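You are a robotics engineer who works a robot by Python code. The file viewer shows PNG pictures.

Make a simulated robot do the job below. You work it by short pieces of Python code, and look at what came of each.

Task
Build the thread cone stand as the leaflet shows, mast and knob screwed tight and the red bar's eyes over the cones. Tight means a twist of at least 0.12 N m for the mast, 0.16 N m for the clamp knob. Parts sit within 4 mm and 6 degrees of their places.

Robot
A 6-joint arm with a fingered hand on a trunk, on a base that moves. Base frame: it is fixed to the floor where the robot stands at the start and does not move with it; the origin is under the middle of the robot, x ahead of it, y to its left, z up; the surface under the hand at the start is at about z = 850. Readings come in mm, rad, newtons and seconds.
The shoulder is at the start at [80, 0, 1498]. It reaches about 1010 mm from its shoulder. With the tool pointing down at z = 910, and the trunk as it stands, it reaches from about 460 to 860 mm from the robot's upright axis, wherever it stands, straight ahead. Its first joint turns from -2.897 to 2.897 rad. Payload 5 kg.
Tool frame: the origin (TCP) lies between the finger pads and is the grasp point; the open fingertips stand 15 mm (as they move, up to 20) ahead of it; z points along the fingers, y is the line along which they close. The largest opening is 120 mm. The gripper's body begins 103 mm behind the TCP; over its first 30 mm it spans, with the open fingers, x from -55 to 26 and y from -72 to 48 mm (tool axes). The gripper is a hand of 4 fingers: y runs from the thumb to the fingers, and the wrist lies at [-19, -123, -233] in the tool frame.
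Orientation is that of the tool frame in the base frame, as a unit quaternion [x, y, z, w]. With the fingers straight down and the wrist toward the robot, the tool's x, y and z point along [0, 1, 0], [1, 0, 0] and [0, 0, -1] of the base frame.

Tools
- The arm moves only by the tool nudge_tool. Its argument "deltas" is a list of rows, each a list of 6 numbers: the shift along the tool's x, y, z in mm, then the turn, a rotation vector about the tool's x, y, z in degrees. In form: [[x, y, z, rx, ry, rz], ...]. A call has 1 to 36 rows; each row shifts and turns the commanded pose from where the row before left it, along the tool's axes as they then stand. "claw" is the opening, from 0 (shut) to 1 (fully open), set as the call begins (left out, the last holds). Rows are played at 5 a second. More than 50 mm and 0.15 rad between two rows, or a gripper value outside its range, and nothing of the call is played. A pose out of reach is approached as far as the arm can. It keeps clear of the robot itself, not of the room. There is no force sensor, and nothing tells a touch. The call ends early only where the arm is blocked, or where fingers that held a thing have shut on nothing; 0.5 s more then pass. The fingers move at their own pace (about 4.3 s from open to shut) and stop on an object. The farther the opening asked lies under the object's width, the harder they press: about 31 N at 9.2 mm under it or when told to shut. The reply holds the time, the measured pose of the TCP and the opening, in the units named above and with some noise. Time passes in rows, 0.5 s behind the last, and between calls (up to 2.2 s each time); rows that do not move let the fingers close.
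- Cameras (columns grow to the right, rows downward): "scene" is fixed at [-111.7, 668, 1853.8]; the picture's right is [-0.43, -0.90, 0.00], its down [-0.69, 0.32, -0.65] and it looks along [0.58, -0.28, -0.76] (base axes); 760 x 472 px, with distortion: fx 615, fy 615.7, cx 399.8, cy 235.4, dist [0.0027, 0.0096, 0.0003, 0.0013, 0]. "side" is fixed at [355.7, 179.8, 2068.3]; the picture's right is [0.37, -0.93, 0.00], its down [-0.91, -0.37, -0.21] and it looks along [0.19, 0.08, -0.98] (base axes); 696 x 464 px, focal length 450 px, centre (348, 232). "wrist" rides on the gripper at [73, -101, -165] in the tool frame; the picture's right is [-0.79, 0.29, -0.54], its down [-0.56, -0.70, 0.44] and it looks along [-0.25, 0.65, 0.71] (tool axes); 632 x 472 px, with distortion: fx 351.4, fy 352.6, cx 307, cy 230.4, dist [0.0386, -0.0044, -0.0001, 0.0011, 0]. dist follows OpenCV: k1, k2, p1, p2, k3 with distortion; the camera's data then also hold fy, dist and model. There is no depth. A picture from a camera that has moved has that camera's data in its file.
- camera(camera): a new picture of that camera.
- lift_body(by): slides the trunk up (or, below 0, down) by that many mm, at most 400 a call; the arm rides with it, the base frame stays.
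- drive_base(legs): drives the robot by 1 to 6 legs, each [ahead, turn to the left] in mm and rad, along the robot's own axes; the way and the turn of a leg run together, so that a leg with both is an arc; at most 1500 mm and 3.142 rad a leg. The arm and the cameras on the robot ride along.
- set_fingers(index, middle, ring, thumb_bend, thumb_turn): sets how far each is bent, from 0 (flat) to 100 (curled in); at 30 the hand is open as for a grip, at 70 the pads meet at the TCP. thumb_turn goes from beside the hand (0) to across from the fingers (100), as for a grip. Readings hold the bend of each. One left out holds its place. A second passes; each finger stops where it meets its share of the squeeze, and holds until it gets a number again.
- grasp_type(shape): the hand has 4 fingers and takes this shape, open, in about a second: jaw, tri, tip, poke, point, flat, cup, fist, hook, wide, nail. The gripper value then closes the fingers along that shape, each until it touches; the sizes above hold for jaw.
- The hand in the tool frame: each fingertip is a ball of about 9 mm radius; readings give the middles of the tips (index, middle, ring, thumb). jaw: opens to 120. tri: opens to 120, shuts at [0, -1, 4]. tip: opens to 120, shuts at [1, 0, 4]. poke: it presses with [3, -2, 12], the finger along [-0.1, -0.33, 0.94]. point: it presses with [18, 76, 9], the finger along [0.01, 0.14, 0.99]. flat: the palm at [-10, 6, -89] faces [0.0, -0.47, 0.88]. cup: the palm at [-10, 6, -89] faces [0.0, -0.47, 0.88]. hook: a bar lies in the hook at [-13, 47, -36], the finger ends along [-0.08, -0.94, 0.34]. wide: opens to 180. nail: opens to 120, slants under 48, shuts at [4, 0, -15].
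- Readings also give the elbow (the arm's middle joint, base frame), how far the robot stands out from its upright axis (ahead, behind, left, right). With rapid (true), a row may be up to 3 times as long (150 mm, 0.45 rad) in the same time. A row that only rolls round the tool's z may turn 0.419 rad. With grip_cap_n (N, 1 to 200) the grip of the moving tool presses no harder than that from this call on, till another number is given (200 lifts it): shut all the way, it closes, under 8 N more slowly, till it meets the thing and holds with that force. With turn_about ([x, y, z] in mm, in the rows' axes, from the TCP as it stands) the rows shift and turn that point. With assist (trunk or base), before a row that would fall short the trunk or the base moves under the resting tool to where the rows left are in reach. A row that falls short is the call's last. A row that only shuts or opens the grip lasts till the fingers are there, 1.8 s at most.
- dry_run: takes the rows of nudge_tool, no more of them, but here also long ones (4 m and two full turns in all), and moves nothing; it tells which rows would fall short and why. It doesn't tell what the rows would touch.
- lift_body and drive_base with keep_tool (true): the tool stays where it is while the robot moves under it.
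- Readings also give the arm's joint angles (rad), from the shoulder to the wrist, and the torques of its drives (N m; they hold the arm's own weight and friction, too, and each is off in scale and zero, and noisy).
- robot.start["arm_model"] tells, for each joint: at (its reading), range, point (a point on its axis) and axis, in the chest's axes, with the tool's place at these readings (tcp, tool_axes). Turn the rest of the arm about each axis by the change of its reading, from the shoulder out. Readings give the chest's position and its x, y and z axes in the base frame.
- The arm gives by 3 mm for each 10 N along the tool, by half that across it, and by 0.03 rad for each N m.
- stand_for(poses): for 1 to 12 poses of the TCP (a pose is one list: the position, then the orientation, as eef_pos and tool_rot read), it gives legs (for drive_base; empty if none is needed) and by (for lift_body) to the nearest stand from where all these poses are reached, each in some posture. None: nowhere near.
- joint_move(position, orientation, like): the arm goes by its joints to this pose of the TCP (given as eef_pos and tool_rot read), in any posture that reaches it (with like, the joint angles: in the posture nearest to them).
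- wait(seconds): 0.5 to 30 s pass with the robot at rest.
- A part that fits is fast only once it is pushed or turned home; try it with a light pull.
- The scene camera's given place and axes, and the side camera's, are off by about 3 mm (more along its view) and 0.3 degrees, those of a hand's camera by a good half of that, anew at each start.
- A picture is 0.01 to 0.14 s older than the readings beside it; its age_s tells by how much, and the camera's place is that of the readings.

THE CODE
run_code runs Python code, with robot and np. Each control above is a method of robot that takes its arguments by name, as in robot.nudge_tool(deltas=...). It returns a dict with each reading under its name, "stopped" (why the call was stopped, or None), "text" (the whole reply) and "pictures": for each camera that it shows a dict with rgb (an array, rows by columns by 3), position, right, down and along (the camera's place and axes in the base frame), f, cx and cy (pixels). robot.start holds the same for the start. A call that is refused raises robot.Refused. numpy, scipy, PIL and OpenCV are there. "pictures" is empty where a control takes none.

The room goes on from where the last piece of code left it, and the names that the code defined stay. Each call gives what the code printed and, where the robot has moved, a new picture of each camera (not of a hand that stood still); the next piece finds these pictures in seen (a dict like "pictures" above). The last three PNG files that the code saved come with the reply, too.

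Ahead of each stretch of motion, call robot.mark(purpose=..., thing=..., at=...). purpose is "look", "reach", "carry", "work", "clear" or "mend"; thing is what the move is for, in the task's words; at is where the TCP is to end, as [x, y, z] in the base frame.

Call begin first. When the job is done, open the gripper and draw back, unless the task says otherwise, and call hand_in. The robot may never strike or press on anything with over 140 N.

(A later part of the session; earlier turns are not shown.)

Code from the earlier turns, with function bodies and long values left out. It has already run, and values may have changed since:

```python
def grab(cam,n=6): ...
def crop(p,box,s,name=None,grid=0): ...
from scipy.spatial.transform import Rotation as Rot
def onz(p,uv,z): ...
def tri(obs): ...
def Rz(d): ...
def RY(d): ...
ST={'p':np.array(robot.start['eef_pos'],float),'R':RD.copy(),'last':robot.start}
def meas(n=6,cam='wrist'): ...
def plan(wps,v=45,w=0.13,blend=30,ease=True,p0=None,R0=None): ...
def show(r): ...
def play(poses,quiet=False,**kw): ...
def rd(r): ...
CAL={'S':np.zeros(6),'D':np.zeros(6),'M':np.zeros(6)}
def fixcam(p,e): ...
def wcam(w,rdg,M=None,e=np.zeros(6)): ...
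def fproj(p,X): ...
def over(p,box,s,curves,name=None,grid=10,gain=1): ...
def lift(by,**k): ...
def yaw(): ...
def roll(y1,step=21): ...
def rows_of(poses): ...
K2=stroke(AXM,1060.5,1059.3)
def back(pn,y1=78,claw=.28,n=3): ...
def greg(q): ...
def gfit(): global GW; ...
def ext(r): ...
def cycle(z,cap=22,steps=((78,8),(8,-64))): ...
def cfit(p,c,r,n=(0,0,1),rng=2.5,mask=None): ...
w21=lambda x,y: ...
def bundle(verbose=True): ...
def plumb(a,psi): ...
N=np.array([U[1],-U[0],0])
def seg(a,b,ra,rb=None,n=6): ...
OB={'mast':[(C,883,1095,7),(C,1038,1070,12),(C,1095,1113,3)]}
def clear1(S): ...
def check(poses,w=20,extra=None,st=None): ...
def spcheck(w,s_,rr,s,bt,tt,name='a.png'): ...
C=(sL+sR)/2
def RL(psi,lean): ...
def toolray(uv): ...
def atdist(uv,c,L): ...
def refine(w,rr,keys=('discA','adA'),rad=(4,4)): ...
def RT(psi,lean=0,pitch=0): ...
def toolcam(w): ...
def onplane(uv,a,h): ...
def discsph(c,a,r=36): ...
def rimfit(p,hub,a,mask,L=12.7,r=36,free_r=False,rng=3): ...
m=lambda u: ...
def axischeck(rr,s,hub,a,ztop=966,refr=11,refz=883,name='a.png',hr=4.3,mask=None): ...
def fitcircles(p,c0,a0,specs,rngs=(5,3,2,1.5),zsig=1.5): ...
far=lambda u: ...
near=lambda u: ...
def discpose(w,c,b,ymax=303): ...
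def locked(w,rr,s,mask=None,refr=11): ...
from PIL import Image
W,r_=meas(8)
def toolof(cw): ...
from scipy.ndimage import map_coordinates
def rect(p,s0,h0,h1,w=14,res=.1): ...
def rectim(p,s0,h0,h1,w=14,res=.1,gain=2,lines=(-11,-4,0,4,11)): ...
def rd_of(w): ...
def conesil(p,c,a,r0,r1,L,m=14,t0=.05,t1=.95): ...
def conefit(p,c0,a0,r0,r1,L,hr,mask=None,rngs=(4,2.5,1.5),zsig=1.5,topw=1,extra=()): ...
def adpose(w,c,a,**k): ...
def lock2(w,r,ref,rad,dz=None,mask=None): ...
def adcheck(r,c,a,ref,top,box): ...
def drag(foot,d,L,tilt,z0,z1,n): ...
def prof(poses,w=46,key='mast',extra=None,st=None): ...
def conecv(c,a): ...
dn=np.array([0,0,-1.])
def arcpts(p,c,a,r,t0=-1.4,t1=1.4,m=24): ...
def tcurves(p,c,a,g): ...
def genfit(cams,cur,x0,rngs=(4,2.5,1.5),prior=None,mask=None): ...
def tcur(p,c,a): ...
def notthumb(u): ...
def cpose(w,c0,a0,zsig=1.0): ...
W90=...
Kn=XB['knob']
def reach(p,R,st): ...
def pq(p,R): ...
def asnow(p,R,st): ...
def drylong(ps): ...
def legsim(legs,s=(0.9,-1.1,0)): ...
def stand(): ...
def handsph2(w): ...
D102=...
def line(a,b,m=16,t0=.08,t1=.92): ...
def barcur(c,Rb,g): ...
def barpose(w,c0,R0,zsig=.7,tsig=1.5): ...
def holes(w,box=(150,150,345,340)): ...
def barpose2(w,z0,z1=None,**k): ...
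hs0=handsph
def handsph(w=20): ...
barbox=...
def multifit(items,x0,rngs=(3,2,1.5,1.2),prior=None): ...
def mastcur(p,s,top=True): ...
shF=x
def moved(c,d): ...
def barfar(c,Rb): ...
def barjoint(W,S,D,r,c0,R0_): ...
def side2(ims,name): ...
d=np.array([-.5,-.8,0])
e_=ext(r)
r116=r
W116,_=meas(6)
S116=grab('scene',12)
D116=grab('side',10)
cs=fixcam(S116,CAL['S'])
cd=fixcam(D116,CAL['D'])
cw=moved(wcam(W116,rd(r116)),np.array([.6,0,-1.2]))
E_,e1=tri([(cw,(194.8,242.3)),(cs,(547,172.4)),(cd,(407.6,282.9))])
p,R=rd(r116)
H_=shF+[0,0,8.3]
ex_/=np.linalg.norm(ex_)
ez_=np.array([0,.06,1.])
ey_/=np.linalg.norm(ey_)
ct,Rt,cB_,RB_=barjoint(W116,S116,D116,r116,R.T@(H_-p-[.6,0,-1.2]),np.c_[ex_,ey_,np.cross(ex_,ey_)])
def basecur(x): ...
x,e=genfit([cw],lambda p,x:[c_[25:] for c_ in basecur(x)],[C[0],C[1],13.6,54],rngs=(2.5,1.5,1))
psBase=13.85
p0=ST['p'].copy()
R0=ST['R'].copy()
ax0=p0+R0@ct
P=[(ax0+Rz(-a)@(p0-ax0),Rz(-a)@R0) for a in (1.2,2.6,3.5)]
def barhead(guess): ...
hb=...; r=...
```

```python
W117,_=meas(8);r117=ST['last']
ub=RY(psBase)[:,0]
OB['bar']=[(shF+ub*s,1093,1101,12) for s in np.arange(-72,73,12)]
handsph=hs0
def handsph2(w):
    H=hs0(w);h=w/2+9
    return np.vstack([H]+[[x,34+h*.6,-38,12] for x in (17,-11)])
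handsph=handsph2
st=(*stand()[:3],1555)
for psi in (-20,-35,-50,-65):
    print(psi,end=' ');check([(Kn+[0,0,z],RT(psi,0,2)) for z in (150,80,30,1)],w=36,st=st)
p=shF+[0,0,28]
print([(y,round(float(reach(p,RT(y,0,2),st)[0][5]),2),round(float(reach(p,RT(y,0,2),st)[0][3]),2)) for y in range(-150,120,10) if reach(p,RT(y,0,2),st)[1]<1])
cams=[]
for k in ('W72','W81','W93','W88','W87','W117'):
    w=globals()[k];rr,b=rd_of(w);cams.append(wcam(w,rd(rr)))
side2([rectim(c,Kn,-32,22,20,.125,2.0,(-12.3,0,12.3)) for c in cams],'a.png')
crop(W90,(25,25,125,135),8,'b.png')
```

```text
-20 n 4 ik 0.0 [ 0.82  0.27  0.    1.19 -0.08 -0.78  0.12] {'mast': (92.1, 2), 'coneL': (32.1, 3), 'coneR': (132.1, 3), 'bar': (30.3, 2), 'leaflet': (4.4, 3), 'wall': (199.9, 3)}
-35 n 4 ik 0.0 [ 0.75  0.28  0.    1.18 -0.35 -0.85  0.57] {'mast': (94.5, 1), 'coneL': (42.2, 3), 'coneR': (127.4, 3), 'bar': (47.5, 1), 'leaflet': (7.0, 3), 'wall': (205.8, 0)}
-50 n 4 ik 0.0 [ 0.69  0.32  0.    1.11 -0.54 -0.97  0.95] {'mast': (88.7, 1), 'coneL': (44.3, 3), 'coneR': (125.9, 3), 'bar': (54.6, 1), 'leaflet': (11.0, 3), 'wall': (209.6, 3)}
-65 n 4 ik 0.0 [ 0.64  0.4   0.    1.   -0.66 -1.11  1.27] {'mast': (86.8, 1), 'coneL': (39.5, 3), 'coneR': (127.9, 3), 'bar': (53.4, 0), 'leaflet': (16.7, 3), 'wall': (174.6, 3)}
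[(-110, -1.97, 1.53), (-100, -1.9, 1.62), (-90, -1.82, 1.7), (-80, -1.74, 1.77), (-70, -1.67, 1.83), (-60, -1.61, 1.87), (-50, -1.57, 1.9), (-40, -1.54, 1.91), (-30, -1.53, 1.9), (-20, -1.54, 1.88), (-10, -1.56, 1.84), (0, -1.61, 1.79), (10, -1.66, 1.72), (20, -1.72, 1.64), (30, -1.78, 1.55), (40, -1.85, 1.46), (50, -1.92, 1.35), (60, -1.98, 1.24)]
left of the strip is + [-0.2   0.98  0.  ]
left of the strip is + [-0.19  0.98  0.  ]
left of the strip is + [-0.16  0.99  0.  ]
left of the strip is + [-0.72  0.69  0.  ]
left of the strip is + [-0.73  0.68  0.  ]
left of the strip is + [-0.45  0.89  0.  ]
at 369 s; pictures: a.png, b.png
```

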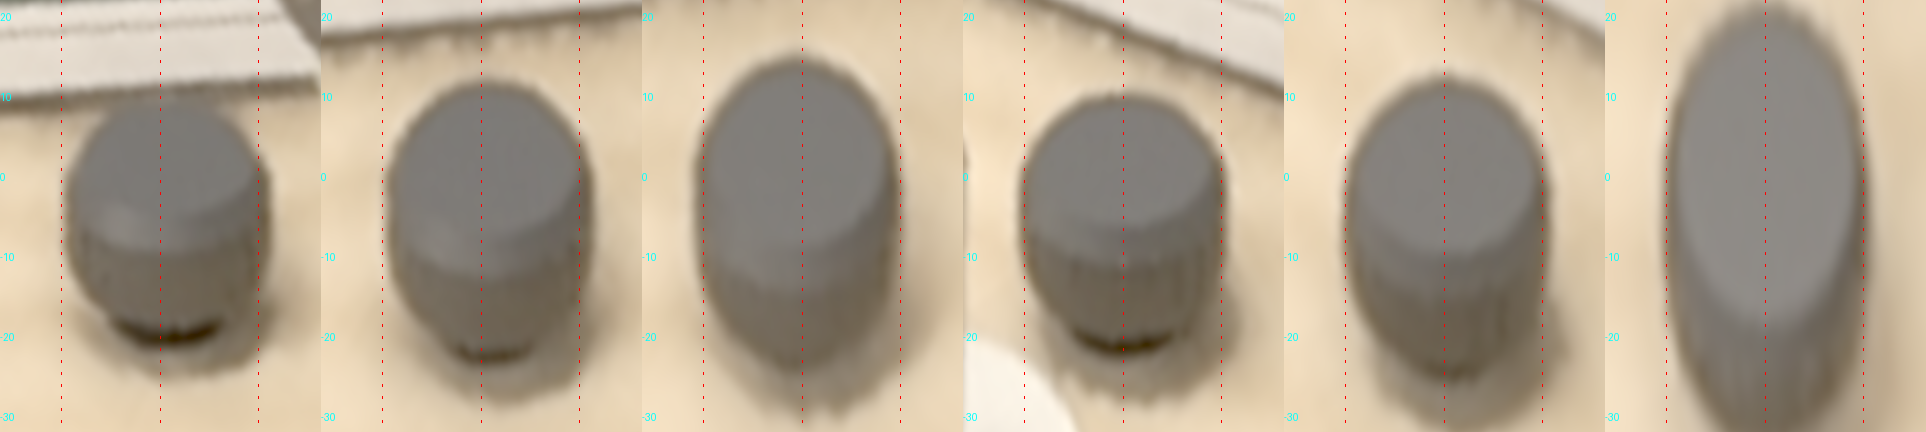

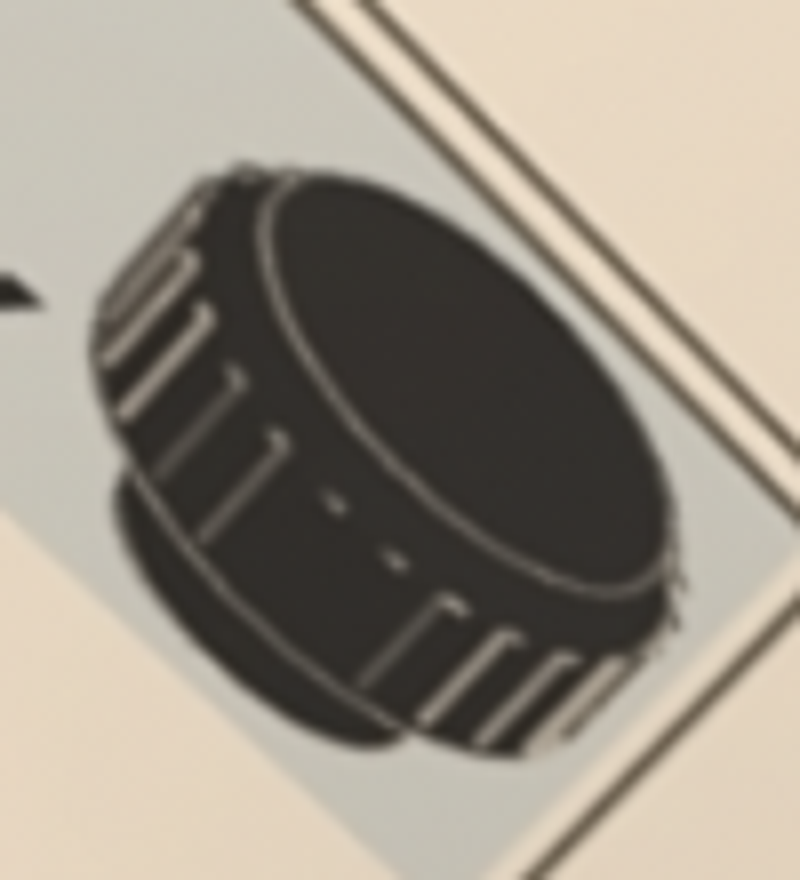

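```python
robot.mark(purpose='clear',thing='red bar',at=(ST['p']+[0,0,94]).round().tolist())
r=lift(94)
RK=RT(-58,0,2);pK=np.array([Kn[0],Kn[1],869.3])-RK@[0,0.5,0]
robot.mark(purpose='reach',thing='clamp knob',at=pK.round().tolist())
r=robot.grasp_type(shape='tri');ST['last']=r;show(r)
p0=ST['p'].copy()
wps=[(np.array([575,160,1165.]),RT(-38,0,2)),(pK+[0,0,130]-6*N,RK),(pK+[0,0,32]-3*N,RK)]
P=plan(wps,v=30,w=.12,blend=40)
print(len(P));
for i in range(0,len(P),2):
    w_=max(34,106-28*.2*i);print(i,round(w_),end=' ');check(P[i:i+1],w=w_)
print(robot.dry_run(deltas=rows_of(P))['text'][:100])
```

```text
t 370.4 stop None pos [514.9, 33.7, 1183.8] err [ 0.37  0.   -1.27] rerr [0.2  0.14 0.13] w 30.6
  tips [[4.1, 23.5, -14.9], [-12.6, -3.7, -54.9], [-33.1, -8.5, -65.0], [2.7, -24.7, -16.8]] bend [71.0, 93.0, 95.0, 48.0, 100.0]
  q [1.262, 0.545, 0.0, 1.738, 0.489, -1.845, -0.665] tq [0.15, 22.84, 0.62, 9.26, 1.2, 0.93, 0.31] chest [-61.4, 287.1, 1556.0] elbow [190.7, 172.8, 1228.9]
t 371.3 stop None pos [515.1, 33.4, 1183.4] err [ 0.57 -0.3  -1.67] rerr [0.2  0.14 0.13] w 109.0
  tips [[10.3, 65.0, 4.1], [-11.6, 60.7, 4.7], [-33.1, -8.5, -65.0], [0.8, -68.2, 3.3]] bend [32.0, 35.0, 95.0, 33.0, 98.0]
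  q [1.262, 0.545, 0.0, 1.738, 0.489, -1.847, -0.665] tq [0.11, 22.96, 0.67, 9.2, 1.18, 1.01, 0.27] chest [-61.8, 287.2, 1556.0] elbow [190.7, 172.8, 1228.9]
18
0 106 n 1 ik 0.0 [ 1.25  0.53  0.    1.77  0.46 -1.83 -0.61] {'mast': (79.5, 0), 'coneL': (184.4, 0), 'coneR': (182.4, 0), 'bar': (83.0, 0), 'leaflet': (233.5, 0), 'wall': (293.2, 0)}
2 95 n 1 ik 0.0 [ 1.15  0.46  0.    1.87  0.3  -1.76 -0.39] {'mast': (72.1, 0), 'coneL': (168.2, 0), 'coneR': (187.1, 0), 'bar': (67.1, 0), 'leaflet': (216.4, 0), 'wall': (273.6, 0)}
4 84 n 1 ik 0.0 [ 1.02  0.4   0.    1.94  0.09 -1.69 -0.12] {'mast': (90.7, 0), 'coneL': (160.5, 0), 'coneR': (195.1, 0), 'bar': (59.3, 0), 'leaflet': (198.6, 0), 'wall': (254.6, 0)}
6 72 n 1 ik 0.0 [ 0.87  0.38  0.    1.95 -0.14 -1.67  0.16] {'mast': (111.9, 0), 'coneL': (163.9, 0), 'coneR': (206.9, 0), 'bar': (72.1, 0), 'leaflet': (181.7, 0), 'wall': (238.3, 0)}
8 61 n 1 ik 0.0 [ 0.77  0.36  0.    1.88 -0.32 -1.62  0.4 ] {'mast': (108.3, 0), 'coneL': (151.0, 0), 'coneR': (197.9, 0), 'bar': (81.0, 0), 'leaflet': (158.7, 0), 'wall': (229.8, 0)}
10 50 n 1 ik 0.0 [ 0.72  0.32  0.    1.75 -0.41 -1.51  0.6 ] {'mast': (92.7, 0), 'coneL': (112.2, 0), 'coneR': (168.7, 0), 'bar': (59.4, 0), 'leaflet': (128.0, 0), 'wall': (228.4, 0)}
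12 39 n 1 ik 0.0 [ 0.68  0.31  0.    1.58 -0.5  -1.42  0.81] {'mast': (89.7, 0), 'coneL': (82.2, 0), 'coneR': (149.0, 0), 'bar': (49.5, 0), 'leaflet': (96.4, 0), 'wall': (205.6, 0)}
14 34 n 1 ik 0.0 [ 0.66  0.31  0.    1.4  -0.54 -1.3   0.95] {'mast': (84.0, 0), 'coneL': (55.6, 0), 'coneR': (135.4, 0), 'bar': (49.7, 0), 'leaflet': (64.6, 0), 'wall': (195.5, 0)}
16 34 n 1 ik 0.0 [ 0.66  0.32  0.    1.24 -0.57 -1.17  1.04] {'mast': (85.3, 0), 'coneL': (45.9, 0), 'coneR': (128.5, 0), 'bar': (67.6, 0), 'leaflet': (37.9, 0), 'wall': (193.9, 0)}
every row is in reach
fingertips at the last pose, as now bent (base frame): [[640.0, 130.0, 899.0],
at 371 s; pictures: scene, wrist, side
```

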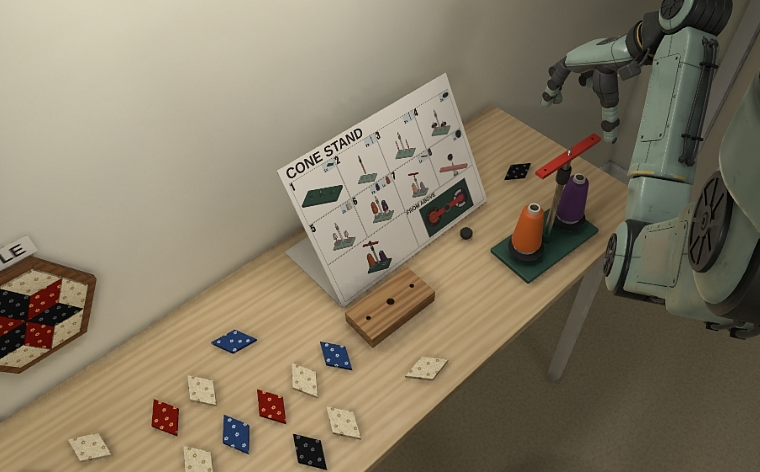

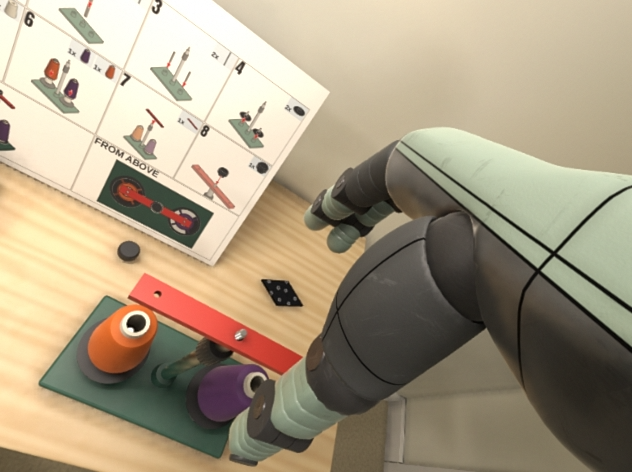

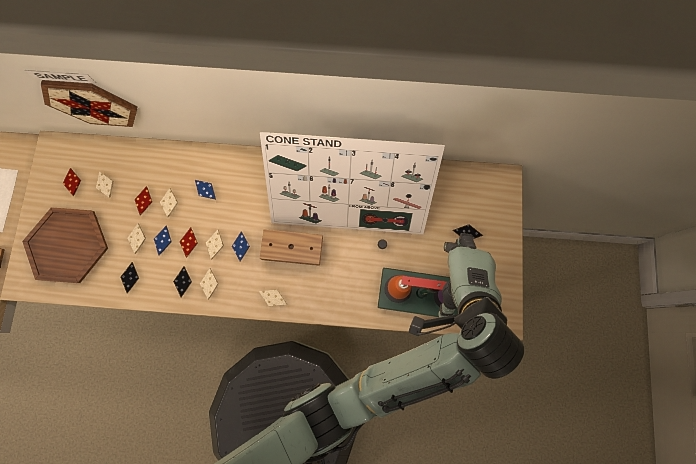

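```python
W118,_=meas(8);r118=ST['last']
r=play(P,claw=.28);print(ext(r));r119=r
W119,_=meas(10);cw=wcam(W119,rd(r));Kt=Kn+[0,0,1]
def kcur(p,c,a,g):
    s1,s2=conesil(p,c+g[2]*a,a,g[1],g[1],g[3]-g[2],6,.15,.85)
    return [arcpts(p,c,a,g[0],-1.3,1.3),arcpts(p,c,a,g[0],np.pi-.7,np.pi+.7,12),arcpts(p,c+g[3]*a,a,g[1],-1.45,1.45),arcpts(p,c+g[2]*a,a,g[1],1.6,2.1,6),arcpts(p,c+g[2]*a,a,g[1],-2.1,-1.6,6),s1,s2]
GK=np.array([10.7,12.7,2,10.5])
over(cw,(235,275,325,365),10,kcur(cw,Kt,dn,GK),gain=2.2,name='a.png')
hb,S119,D119=barhead(14)
```

```text
t 375.4 stop None pos [594.6, 180.9, 901.0] err [ 0.46  0.21 -0.28] rerr [0.14 0.26 0.3 ] w 34.7
  tips [[10.7, 25.5, 4.9], [-12.1, 25.9, 3.5], [-32.1, -7.2, -65.6], [0.2, -25.7, 3.0]] bend [59.0, 59.0, 95.0, 58.0, 100.0]
  q [0.66, 0.33, 0.0, 1.196, -0.578, -1.14, 1.052] tq [-0.35, 19.58, 0.61, 10.12, -0.69, 0.91, 0.31] chest [-61.7, 287.2, 1556.0] elbow [173.4, 312.7, 1183.3]
[-0.06 -0.39  0.36  0.13 -0.02  0.09]
bar heading - base 0.33 coarse 0.6500000000000004 [ 0.13 -0.56 -0.04 14.18  0.25 -0.68] 0.1
at 375 s; pictures: scene, wrist, side, a.png, h.png
```

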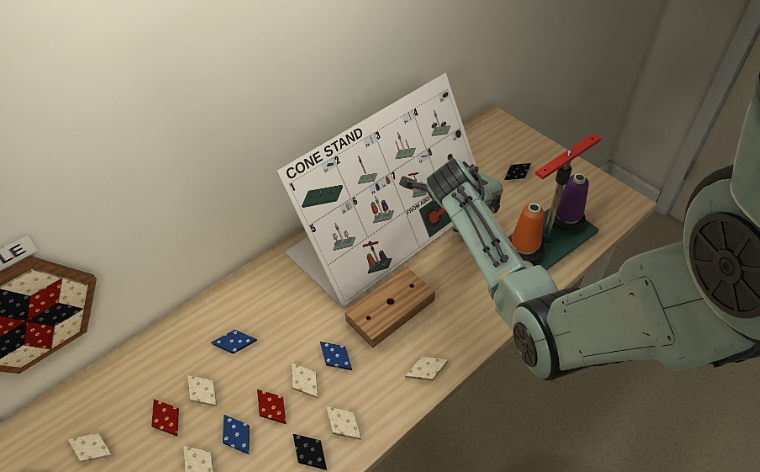

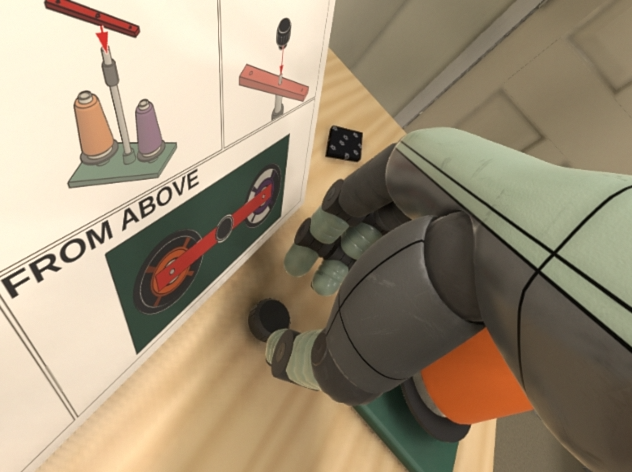

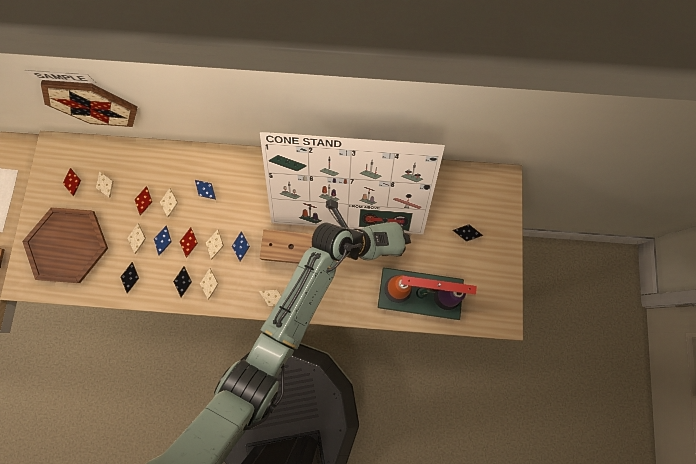

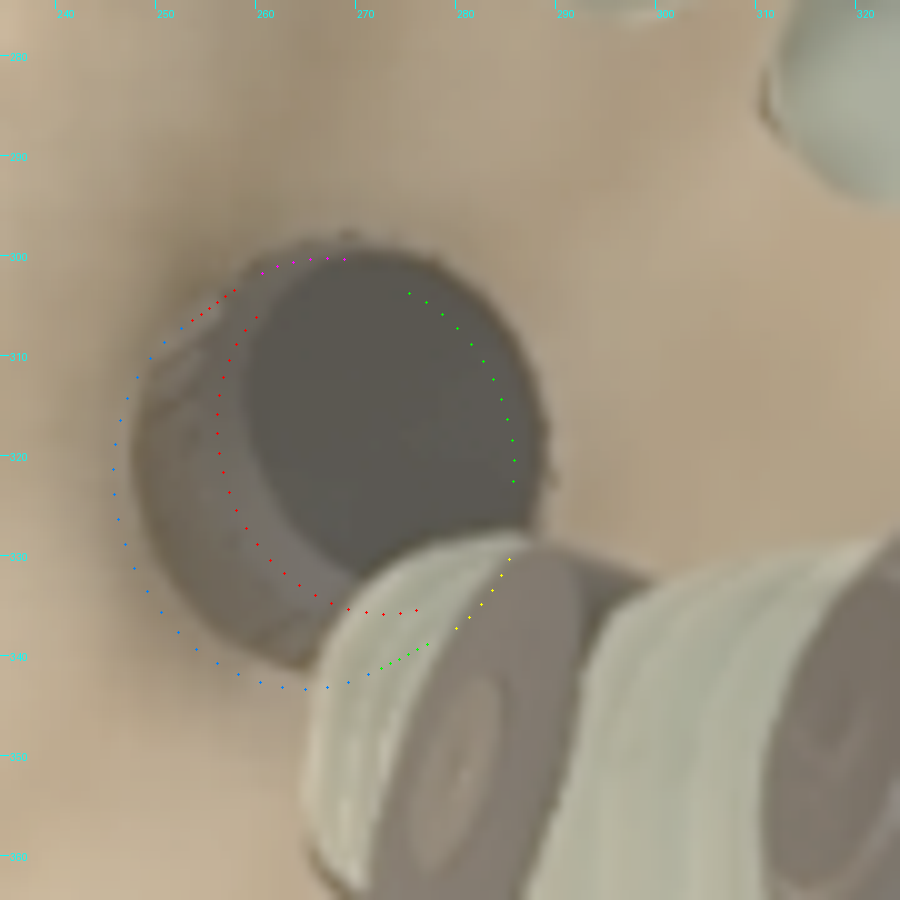

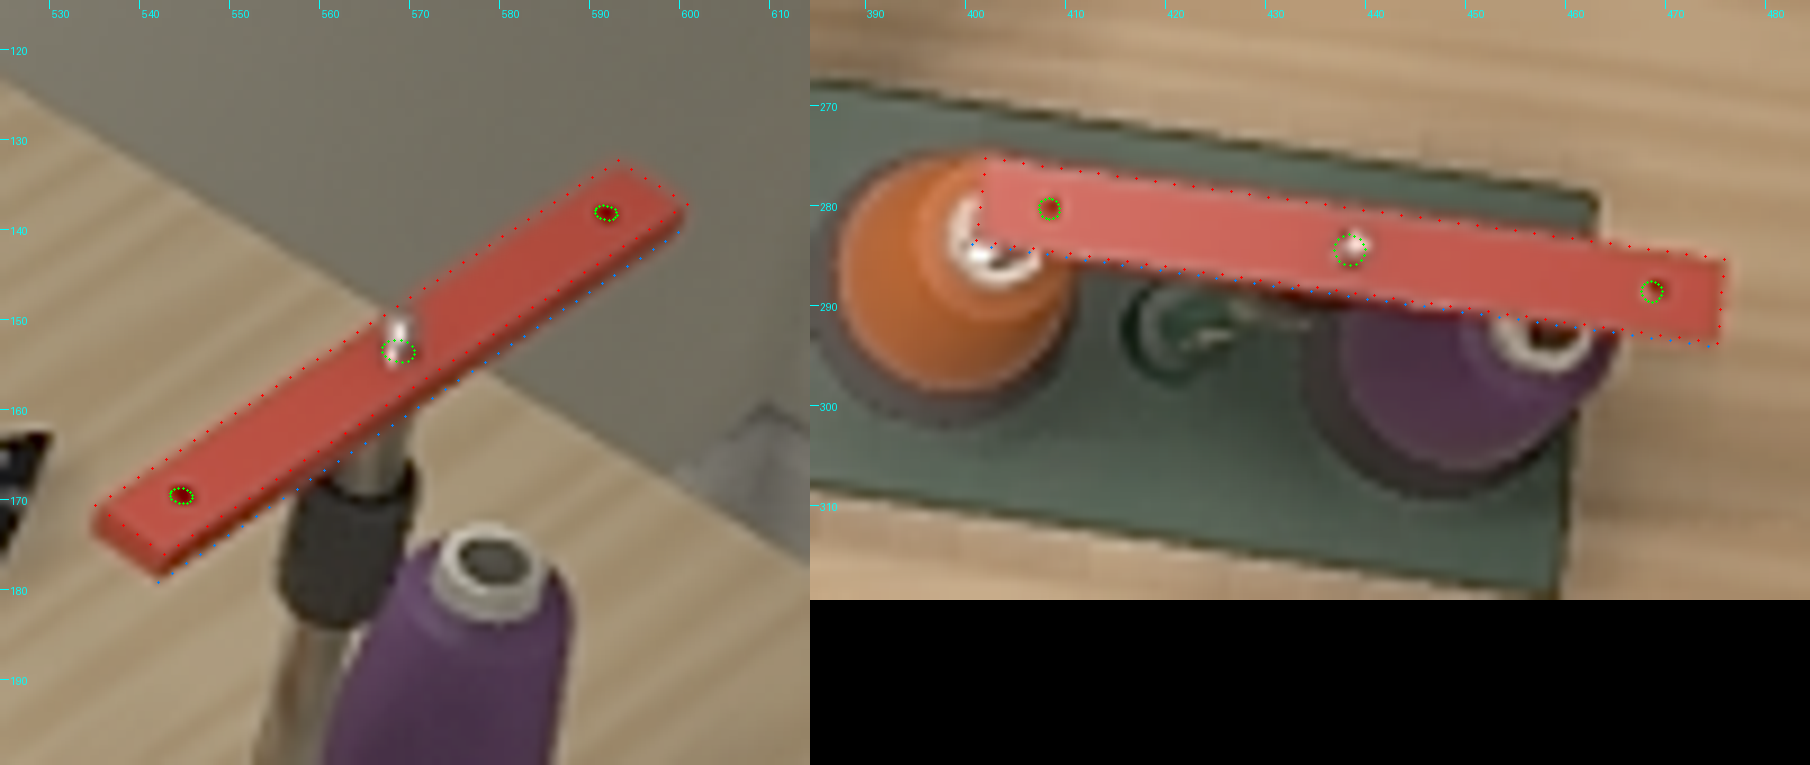

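```python
import inspect
print(ST['p'], onz(cw,(273.8,316.3),868), pK, Kt)
print(r119['text'])
```

```text
[594.14 180.69 901.28] [597.75 178.76 868.  ] [597.   181.6  869.28] [597.26 181.18 867.95]
clock: 375.4
eef_pos: [594.6, 180.9, 901.0]
tool_rot: [0.96, 0.278, 0.003, 0.015]
gripper_width: 34.7
shape: tri
bend: [59.0, 59.0, 95.0, 58.0, 100.0]
fingertips: [[10.7, 25.5, 4.9], [-12.1, 25.9, 3.5], [-32.1, -7.2, -65.6], [0.2, -25.7, 3.0]]
joint angles: [0.66, 0.33, 0.0, 1.196, -0.578, -1.14, 1.052]
joint torques: [-0.35, 19.58, 0.61, 10.12, -0.69, 0.91, 0.31]
elbow: [173.4, 312.7, 1183.3]
joints allow a turn about the tool's z of: [0.873, -2.094]
trunk travel left (down, up): [-835.0, 5.0]
robot x, y, heading: [-60.5, 292.8, 0.559]
stands out: [591.0, 296.0, 338.0, 511.0]
chest position: [-61.7, 287.2, 1556.0]
chest axes: [[0.8462, 0.5328, -0.0001], [-0.5328, 0.8462, 0.0002], [0.0002, -0.0001, 1.0]]
at 375 s; pictures: none, as the robot has not moved
```

```python
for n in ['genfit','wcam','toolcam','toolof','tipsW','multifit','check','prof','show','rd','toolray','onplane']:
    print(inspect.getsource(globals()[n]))
W,rr=meas(10); cw=wcam(W,rd(rr))
K2=onz(cw,(273.8,316.3),868)
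im=over(cw,(215,260,335,380),9,kcur(cw,K2,dn,GK),'a.png',gain=1.5)
Image.fromarray(W['rgb']).resize((1264,944)).save('b.png')
print(K2,toolof(cw))
```

```text
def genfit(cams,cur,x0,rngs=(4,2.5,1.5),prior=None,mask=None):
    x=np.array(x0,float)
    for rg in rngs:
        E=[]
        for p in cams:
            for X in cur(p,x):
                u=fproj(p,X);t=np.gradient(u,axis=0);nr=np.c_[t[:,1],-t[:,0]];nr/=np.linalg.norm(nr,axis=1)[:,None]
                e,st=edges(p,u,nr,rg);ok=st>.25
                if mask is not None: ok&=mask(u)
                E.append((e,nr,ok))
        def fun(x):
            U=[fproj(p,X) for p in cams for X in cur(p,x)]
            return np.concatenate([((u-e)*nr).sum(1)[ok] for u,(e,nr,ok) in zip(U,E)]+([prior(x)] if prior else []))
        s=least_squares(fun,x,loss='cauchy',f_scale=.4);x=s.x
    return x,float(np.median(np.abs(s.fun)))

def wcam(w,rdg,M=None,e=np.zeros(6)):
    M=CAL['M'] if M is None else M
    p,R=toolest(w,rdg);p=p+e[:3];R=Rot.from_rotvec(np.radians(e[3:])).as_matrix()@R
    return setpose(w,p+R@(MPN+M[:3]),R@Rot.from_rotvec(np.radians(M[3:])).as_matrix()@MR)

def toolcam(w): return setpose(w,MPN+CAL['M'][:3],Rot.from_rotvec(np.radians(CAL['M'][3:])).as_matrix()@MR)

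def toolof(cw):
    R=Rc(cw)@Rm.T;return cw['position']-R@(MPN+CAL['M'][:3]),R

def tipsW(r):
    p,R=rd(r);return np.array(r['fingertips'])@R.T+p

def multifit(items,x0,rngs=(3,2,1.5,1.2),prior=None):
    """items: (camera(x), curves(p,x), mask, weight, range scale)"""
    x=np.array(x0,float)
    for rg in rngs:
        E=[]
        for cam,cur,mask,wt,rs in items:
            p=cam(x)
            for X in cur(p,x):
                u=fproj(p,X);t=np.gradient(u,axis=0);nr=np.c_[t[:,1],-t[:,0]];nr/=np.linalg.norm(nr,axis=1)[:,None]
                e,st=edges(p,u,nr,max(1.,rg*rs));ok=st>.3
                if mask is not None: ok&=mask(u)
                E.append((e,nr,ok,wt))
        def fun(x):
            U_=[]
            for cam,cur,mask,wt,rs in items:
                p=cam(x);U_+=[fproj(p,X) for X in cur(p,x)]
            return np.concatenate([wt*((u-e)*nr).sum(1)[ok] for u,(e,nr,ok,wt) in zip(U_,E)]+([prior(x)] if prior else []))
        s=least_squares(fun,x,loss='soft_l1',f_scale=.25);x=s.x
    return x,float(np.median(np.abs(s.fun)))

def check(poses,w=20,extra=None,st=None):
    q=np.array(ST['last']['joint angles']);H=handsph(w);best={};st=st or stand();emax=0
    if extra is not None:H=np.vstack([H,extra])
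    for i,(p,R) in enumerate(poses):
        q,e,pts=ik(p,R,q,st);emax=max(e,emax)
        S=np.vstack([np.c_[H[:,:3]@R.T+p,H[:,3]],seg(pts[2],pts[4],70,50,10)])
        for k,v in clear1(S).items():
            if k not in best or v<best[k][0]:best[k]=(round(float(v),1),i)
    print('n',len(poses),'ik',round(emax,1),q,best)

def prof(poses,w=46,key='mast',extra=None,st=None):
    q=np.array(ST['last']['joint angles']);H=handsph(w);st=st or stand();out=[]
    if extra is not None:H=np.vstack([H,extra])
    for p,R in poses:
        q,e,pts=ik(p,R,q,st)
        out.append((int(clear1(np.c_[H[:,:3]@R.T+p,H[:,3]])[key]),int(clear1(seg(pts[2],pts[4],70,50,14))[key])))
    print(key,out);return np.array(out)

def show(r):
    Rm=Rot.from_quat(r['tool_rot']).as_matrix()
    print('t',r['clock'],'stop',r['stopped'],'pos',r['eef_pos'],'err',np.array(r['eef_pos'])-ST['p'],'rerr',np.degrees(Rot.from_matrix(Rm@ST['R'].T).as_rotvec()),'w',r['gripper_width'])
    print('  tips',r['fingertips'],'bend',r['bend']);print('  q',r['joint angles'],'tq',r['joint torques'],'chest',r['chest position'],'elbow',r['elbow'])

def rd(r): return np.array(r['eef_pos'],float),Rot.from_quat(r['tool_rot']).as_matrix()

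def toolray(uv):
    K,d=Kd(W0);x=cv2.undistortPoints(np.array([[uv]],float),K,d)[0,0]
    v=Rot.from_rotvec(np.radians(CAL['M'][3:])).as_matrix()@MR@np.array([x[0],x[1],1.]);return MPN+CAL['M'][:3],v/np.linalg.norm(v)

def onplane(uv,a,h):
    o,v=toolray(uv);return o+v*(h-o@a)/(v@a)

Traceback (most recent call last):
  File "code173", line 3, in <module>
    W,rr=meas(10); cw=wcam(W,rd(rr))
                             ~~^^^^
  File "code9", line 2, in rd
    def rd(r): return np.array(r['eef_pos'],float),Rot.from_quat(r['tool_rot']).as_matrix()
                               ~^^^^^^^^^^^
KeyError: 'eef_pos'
at 375 s; pictures: none, as the robot has not moved
```

```python
cw=wcam(W,rd(r119))
K2=onz(cw,(273.8,316.3),868)
im=over(cw,(215,260,335,380),9,kcur(cw,K2,dn,GK),'a.png',gain=1.5)
Image.fromarray(W['rgb']).resize((1264,944)).save('b.png')
print(K2,toolof(cw),dn)
```

```text
[597.75 178.76 868.  ] (array([594.6, 180.9, 901. ]), array([[ 0.84,  0.53,  0.02],
       [ 0.53, -0.84, -0.03],
       [-0.  ,  0.03, -1.  ]])) [ 0.  0. -1.]
at 375 s; pictures: a.png, b.png
```

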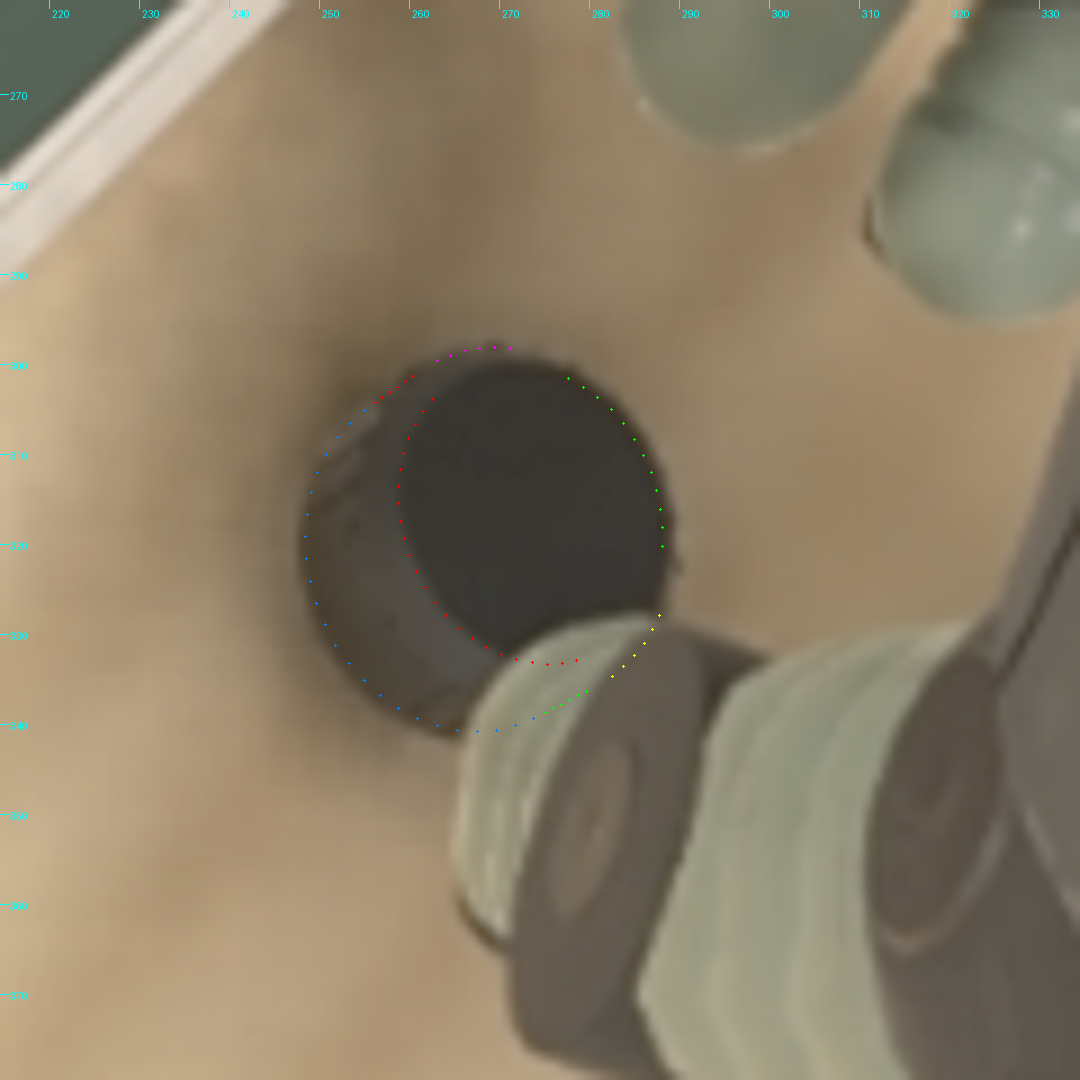

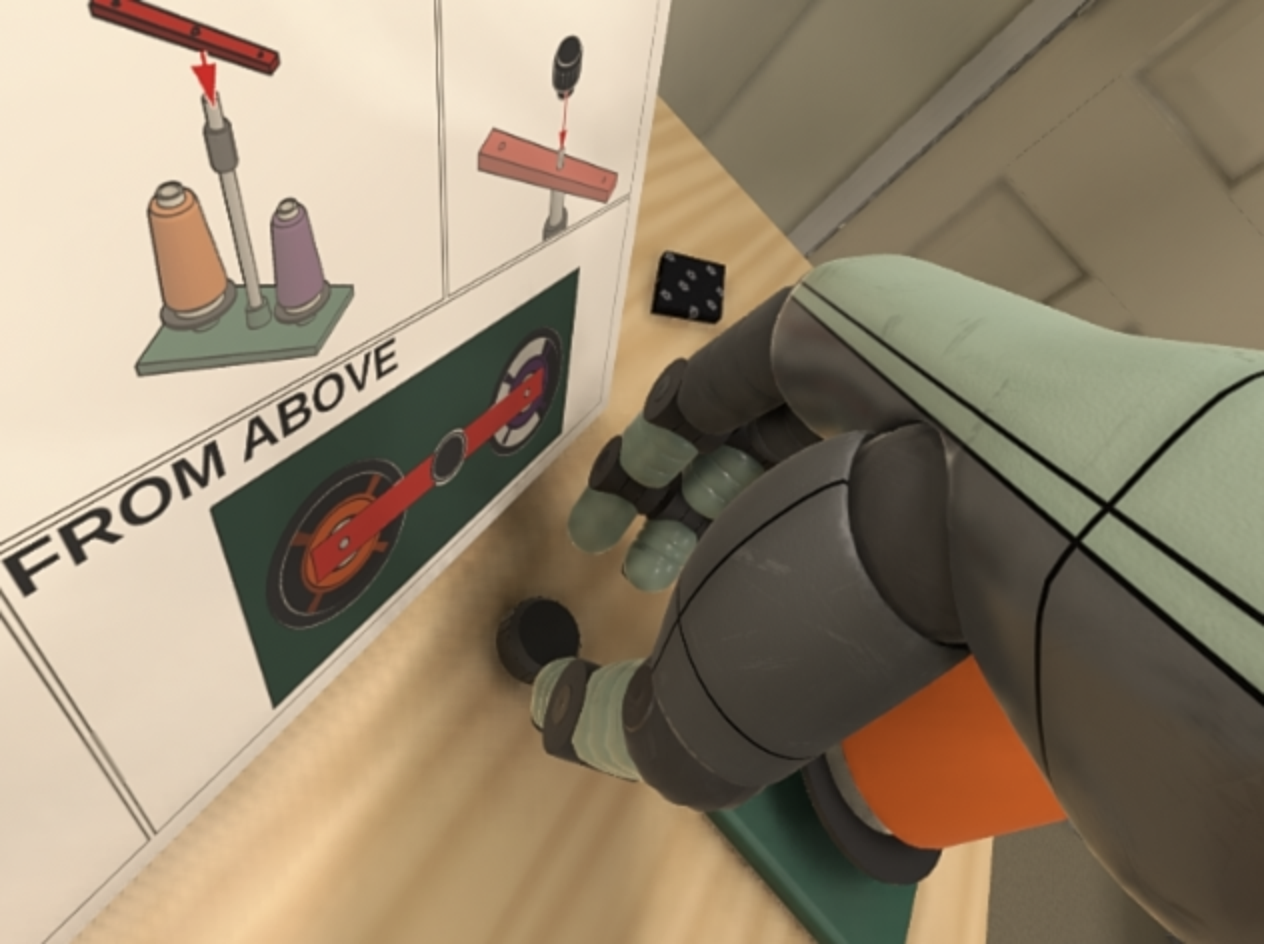

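```python
pK=np.array([597.2,179.9,868.0])
robot.mark(purpose='reach',thing='clamp knob',at=pK.tolist())
ps=plan([(pK,RK)],v=10);check(ps,35)
r=play(ps);print(ext(r))
Wa,_=meas(6);ca=wcam(Wa,rd(r))
over(ca,(225,245,345,365),8,kcur(ca,np.array([597.4,179.2,868]),dn,GK),'a.png',gain=1.5)
```

```text
n 5 ik 0.0 [ 0.66  0.36  0.    1.06 -0.61 -1.05  1.13] {'mast': (87.7, 0), 'coneL': (41.4, 4), 'coneR': (125.2, 4), 'bar': (75.6, 0), 'leaflet': (14.4, 4), 'wall': (191.0, 4)}
t 376.9 stop None pos [596.8, 180.6, 868.6] err [-0.4  0.7  0.6] rerr [0.17 0.15 0.3 ] w 34.7
  tips [[10.7, 25.5, 4.9], [-12.1, 25.9, 3.5], [-32.1, -7.2, -65.6], [0.2, -25.7, 3.0]] bend [59.0, 59.0, 95.0, 58.0, 100.0]
  q [0.66, 0.356, 0.0, 1.059, -0.609, -1.047, 1.121] tq [0.08, 20.25, 0.68, 9.82, -0.67, 0.78, 0.32] chest [-61.9, 287.2, 1556.0] elbow [182.8, 312.7, 1187.4]
[-0.19  0.01  0.18  0.05 -0.08  0.11]
at 377 s; pictures: scene, wrist, side, a.png
```

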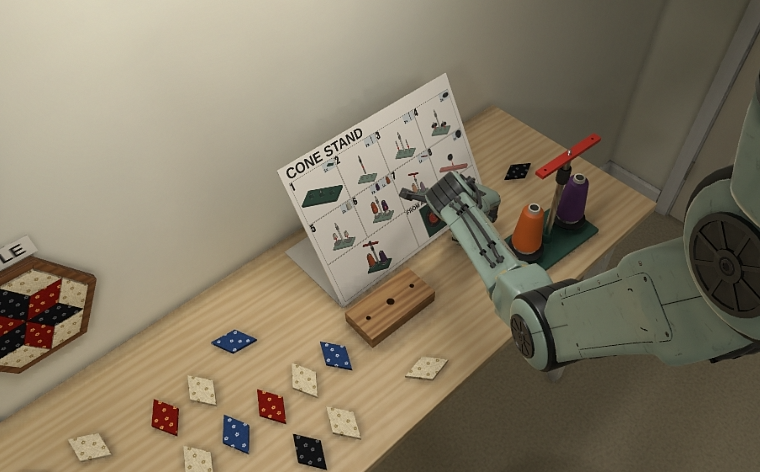

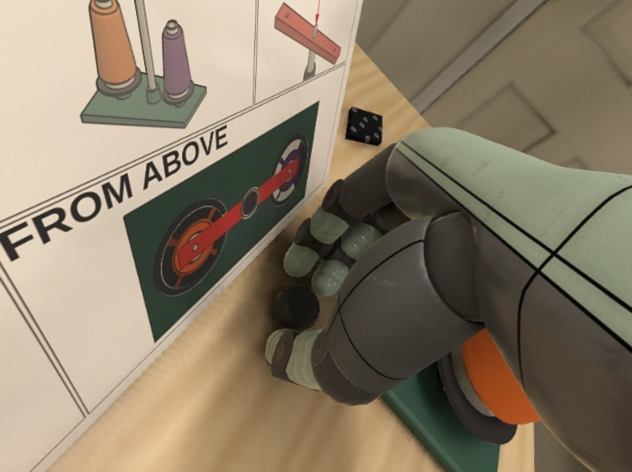

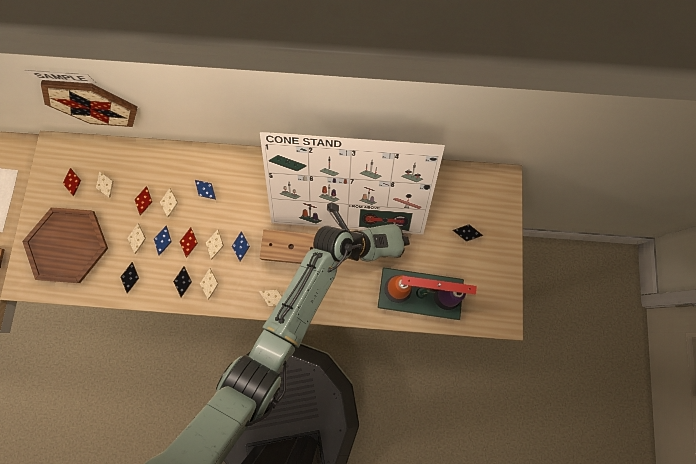

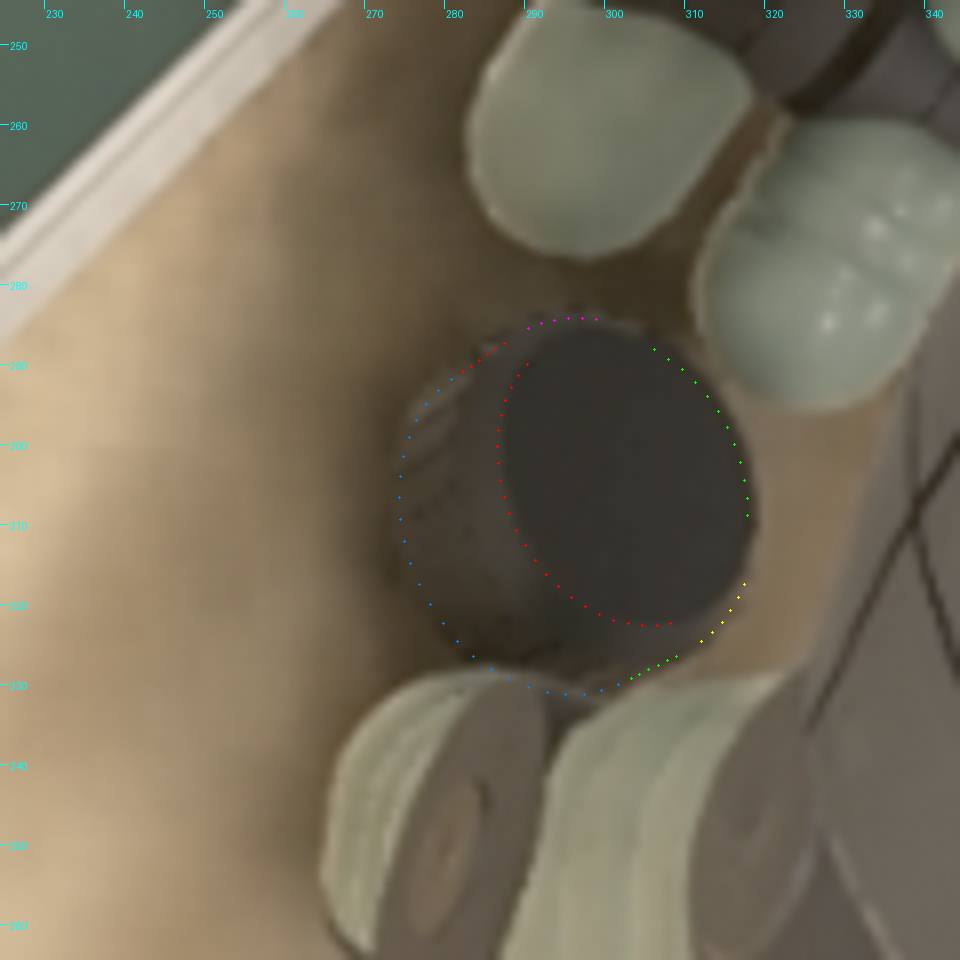

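```python
pK=pK+[0,0,-.4]
r=play([(pK,RK)]*3,claw=0,grip_cap_n=10);print(ext(r))
Wb,_=meas(8);cb=wcam(Wb,rd(r));r120=r
tc=toolcam(Wb)
p_,R_=rd(r);c0=R_.T@(np.array([597.4,179.2,868])-p_);a0=R_.T@dn;print(c0,a0)
over(tc,(245,245,345,345),10,kcur(tc,c0,a0,GK),'a.png',gain=1.7)
```

```text
t 379.0 stop None pos [597.4, 180.5, 867.2] err [ 0.2  0.6 -0.4] rerr [0.17 0.15 0.3 ] w 18.0
  tips [[10.7, 17.1, 3.3], [-11.2, 16.7, 4.9], [-32.6, -7.6, -74.9], [0.6, -20.1, 3.4]] bend [65.0, 65.0, 100.0, 63.0, 100.0]
  q [0.66, 0.358, 0.0, 1.052, -0.611, -1.042, 1.124] tq [0.06, 19.69, 0.66, 10.02, -0.56, 0.7, 0.28] chest [-61.8, 287.3, 1556.0] elbow [182.8, 312.7, 1187.4]
[ 0.97 -0.5  -0.59 -0.02 -0.    0.03]
[-0.7   1.12 -0.77] [ 0.   -0.03  1.  ]
at 379 s; pictures: scene, wrist, side, a.png
```

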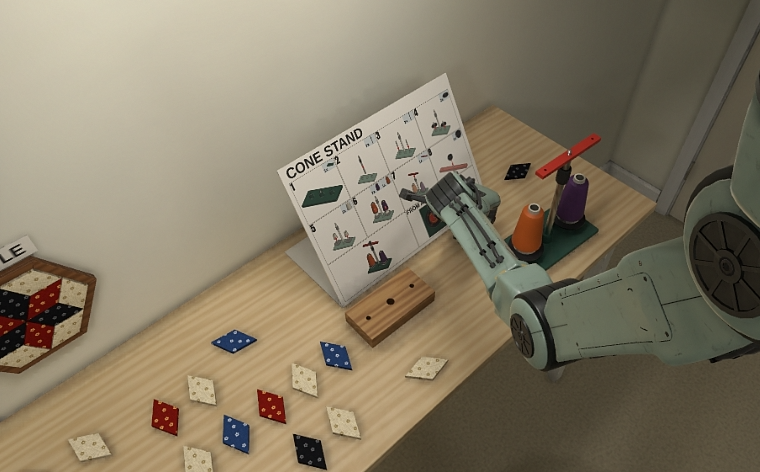

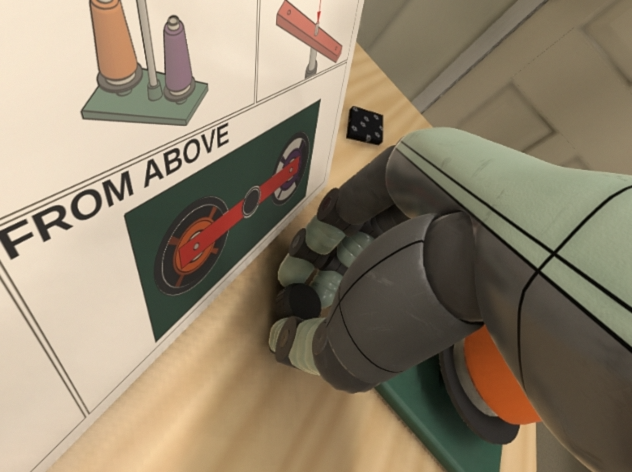

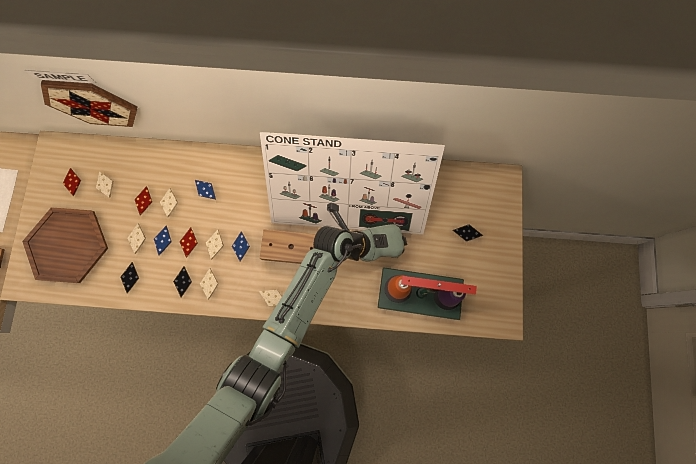

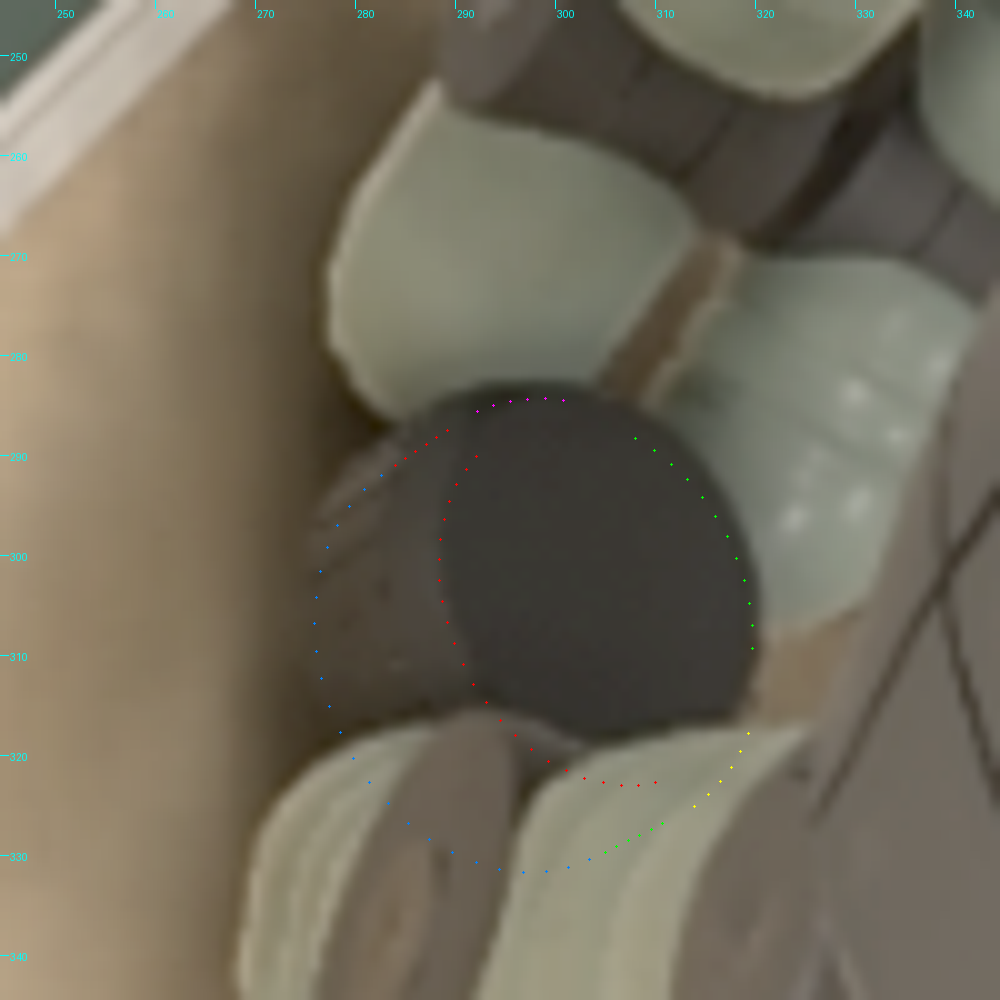

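```python
pH=np.array([shF[0],shF[1],1158.])
wps=[(pK+[-6,-2,130],RK),(np.array([570,155,1168.]),RT(-38,0,2)),(pH+[4,8,8],RT(48,0,2)),(pH,RT(55,0,2))]
p1=[(pK+[0,0,z],RK) for z in (2,6,14,28)]
ps=p1+plan(wps,v=40,w=.13,blend=40,p0=p1[-1][0],R0=RK)
kb=np.array([[0,0,10,13.]])
check(ps,20,extra=kb);prof(ps,20,'bar',extra=kb);prof(ps,20,'leaflet')
d=robot.dry_run(deltas=rows_of(ps));print(d['text'])
```

```text
n 26 ik 2.8 [ 1.31  0.69  0.    1.36  0.76 -2.01 -1.35] {'mast': (24.0, 25), 'coneL': (41.5, 0), 'coneR': (125.5, 0), 'bar': (34.0, 25), 'leaflet': (16.6, 0), 'wall': (191.0, 3)}
bar [(93, 112), (90, 112), (85, 112), (77, 114), (67, 116), (54, 125), (47, 142), (47, 159), (52, 177), (61, 196), (72, 214), (76, 224), (75, 225), (69, 221), (63, 219), (58, 217), (55, 215), (52, 214), (48, 213), (46, 213), (44, 213), (42, 214), (42, 215), (41, 217), (36, 217), (34, 216)]
leaflet [(16, 149), (18, 151), (22, 155), (29, 162), (37, 171), (54, 188), (76, 209), (98, 236), (121, 268), (144, 301), (167, 336), (186, 364), (195, 384), (200, 397), (205, 408), (210, 419), (216, 428), (222, 435), (229, 441), (236, 445), (241, 448), (247, 450), (254, 451), (260, 451), (261, 448), (262, 447)]
every row is in reach
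fingertips at the last pose, as now bent (base frame): [[514.0, 58.0, 1154.0], [532.0, 45.0, 1153.0], [535.0, 10.0, 1232.0], [501.0, 21.0, 1153.0]]
at 379 s; pictures: scene, wrist, side
```

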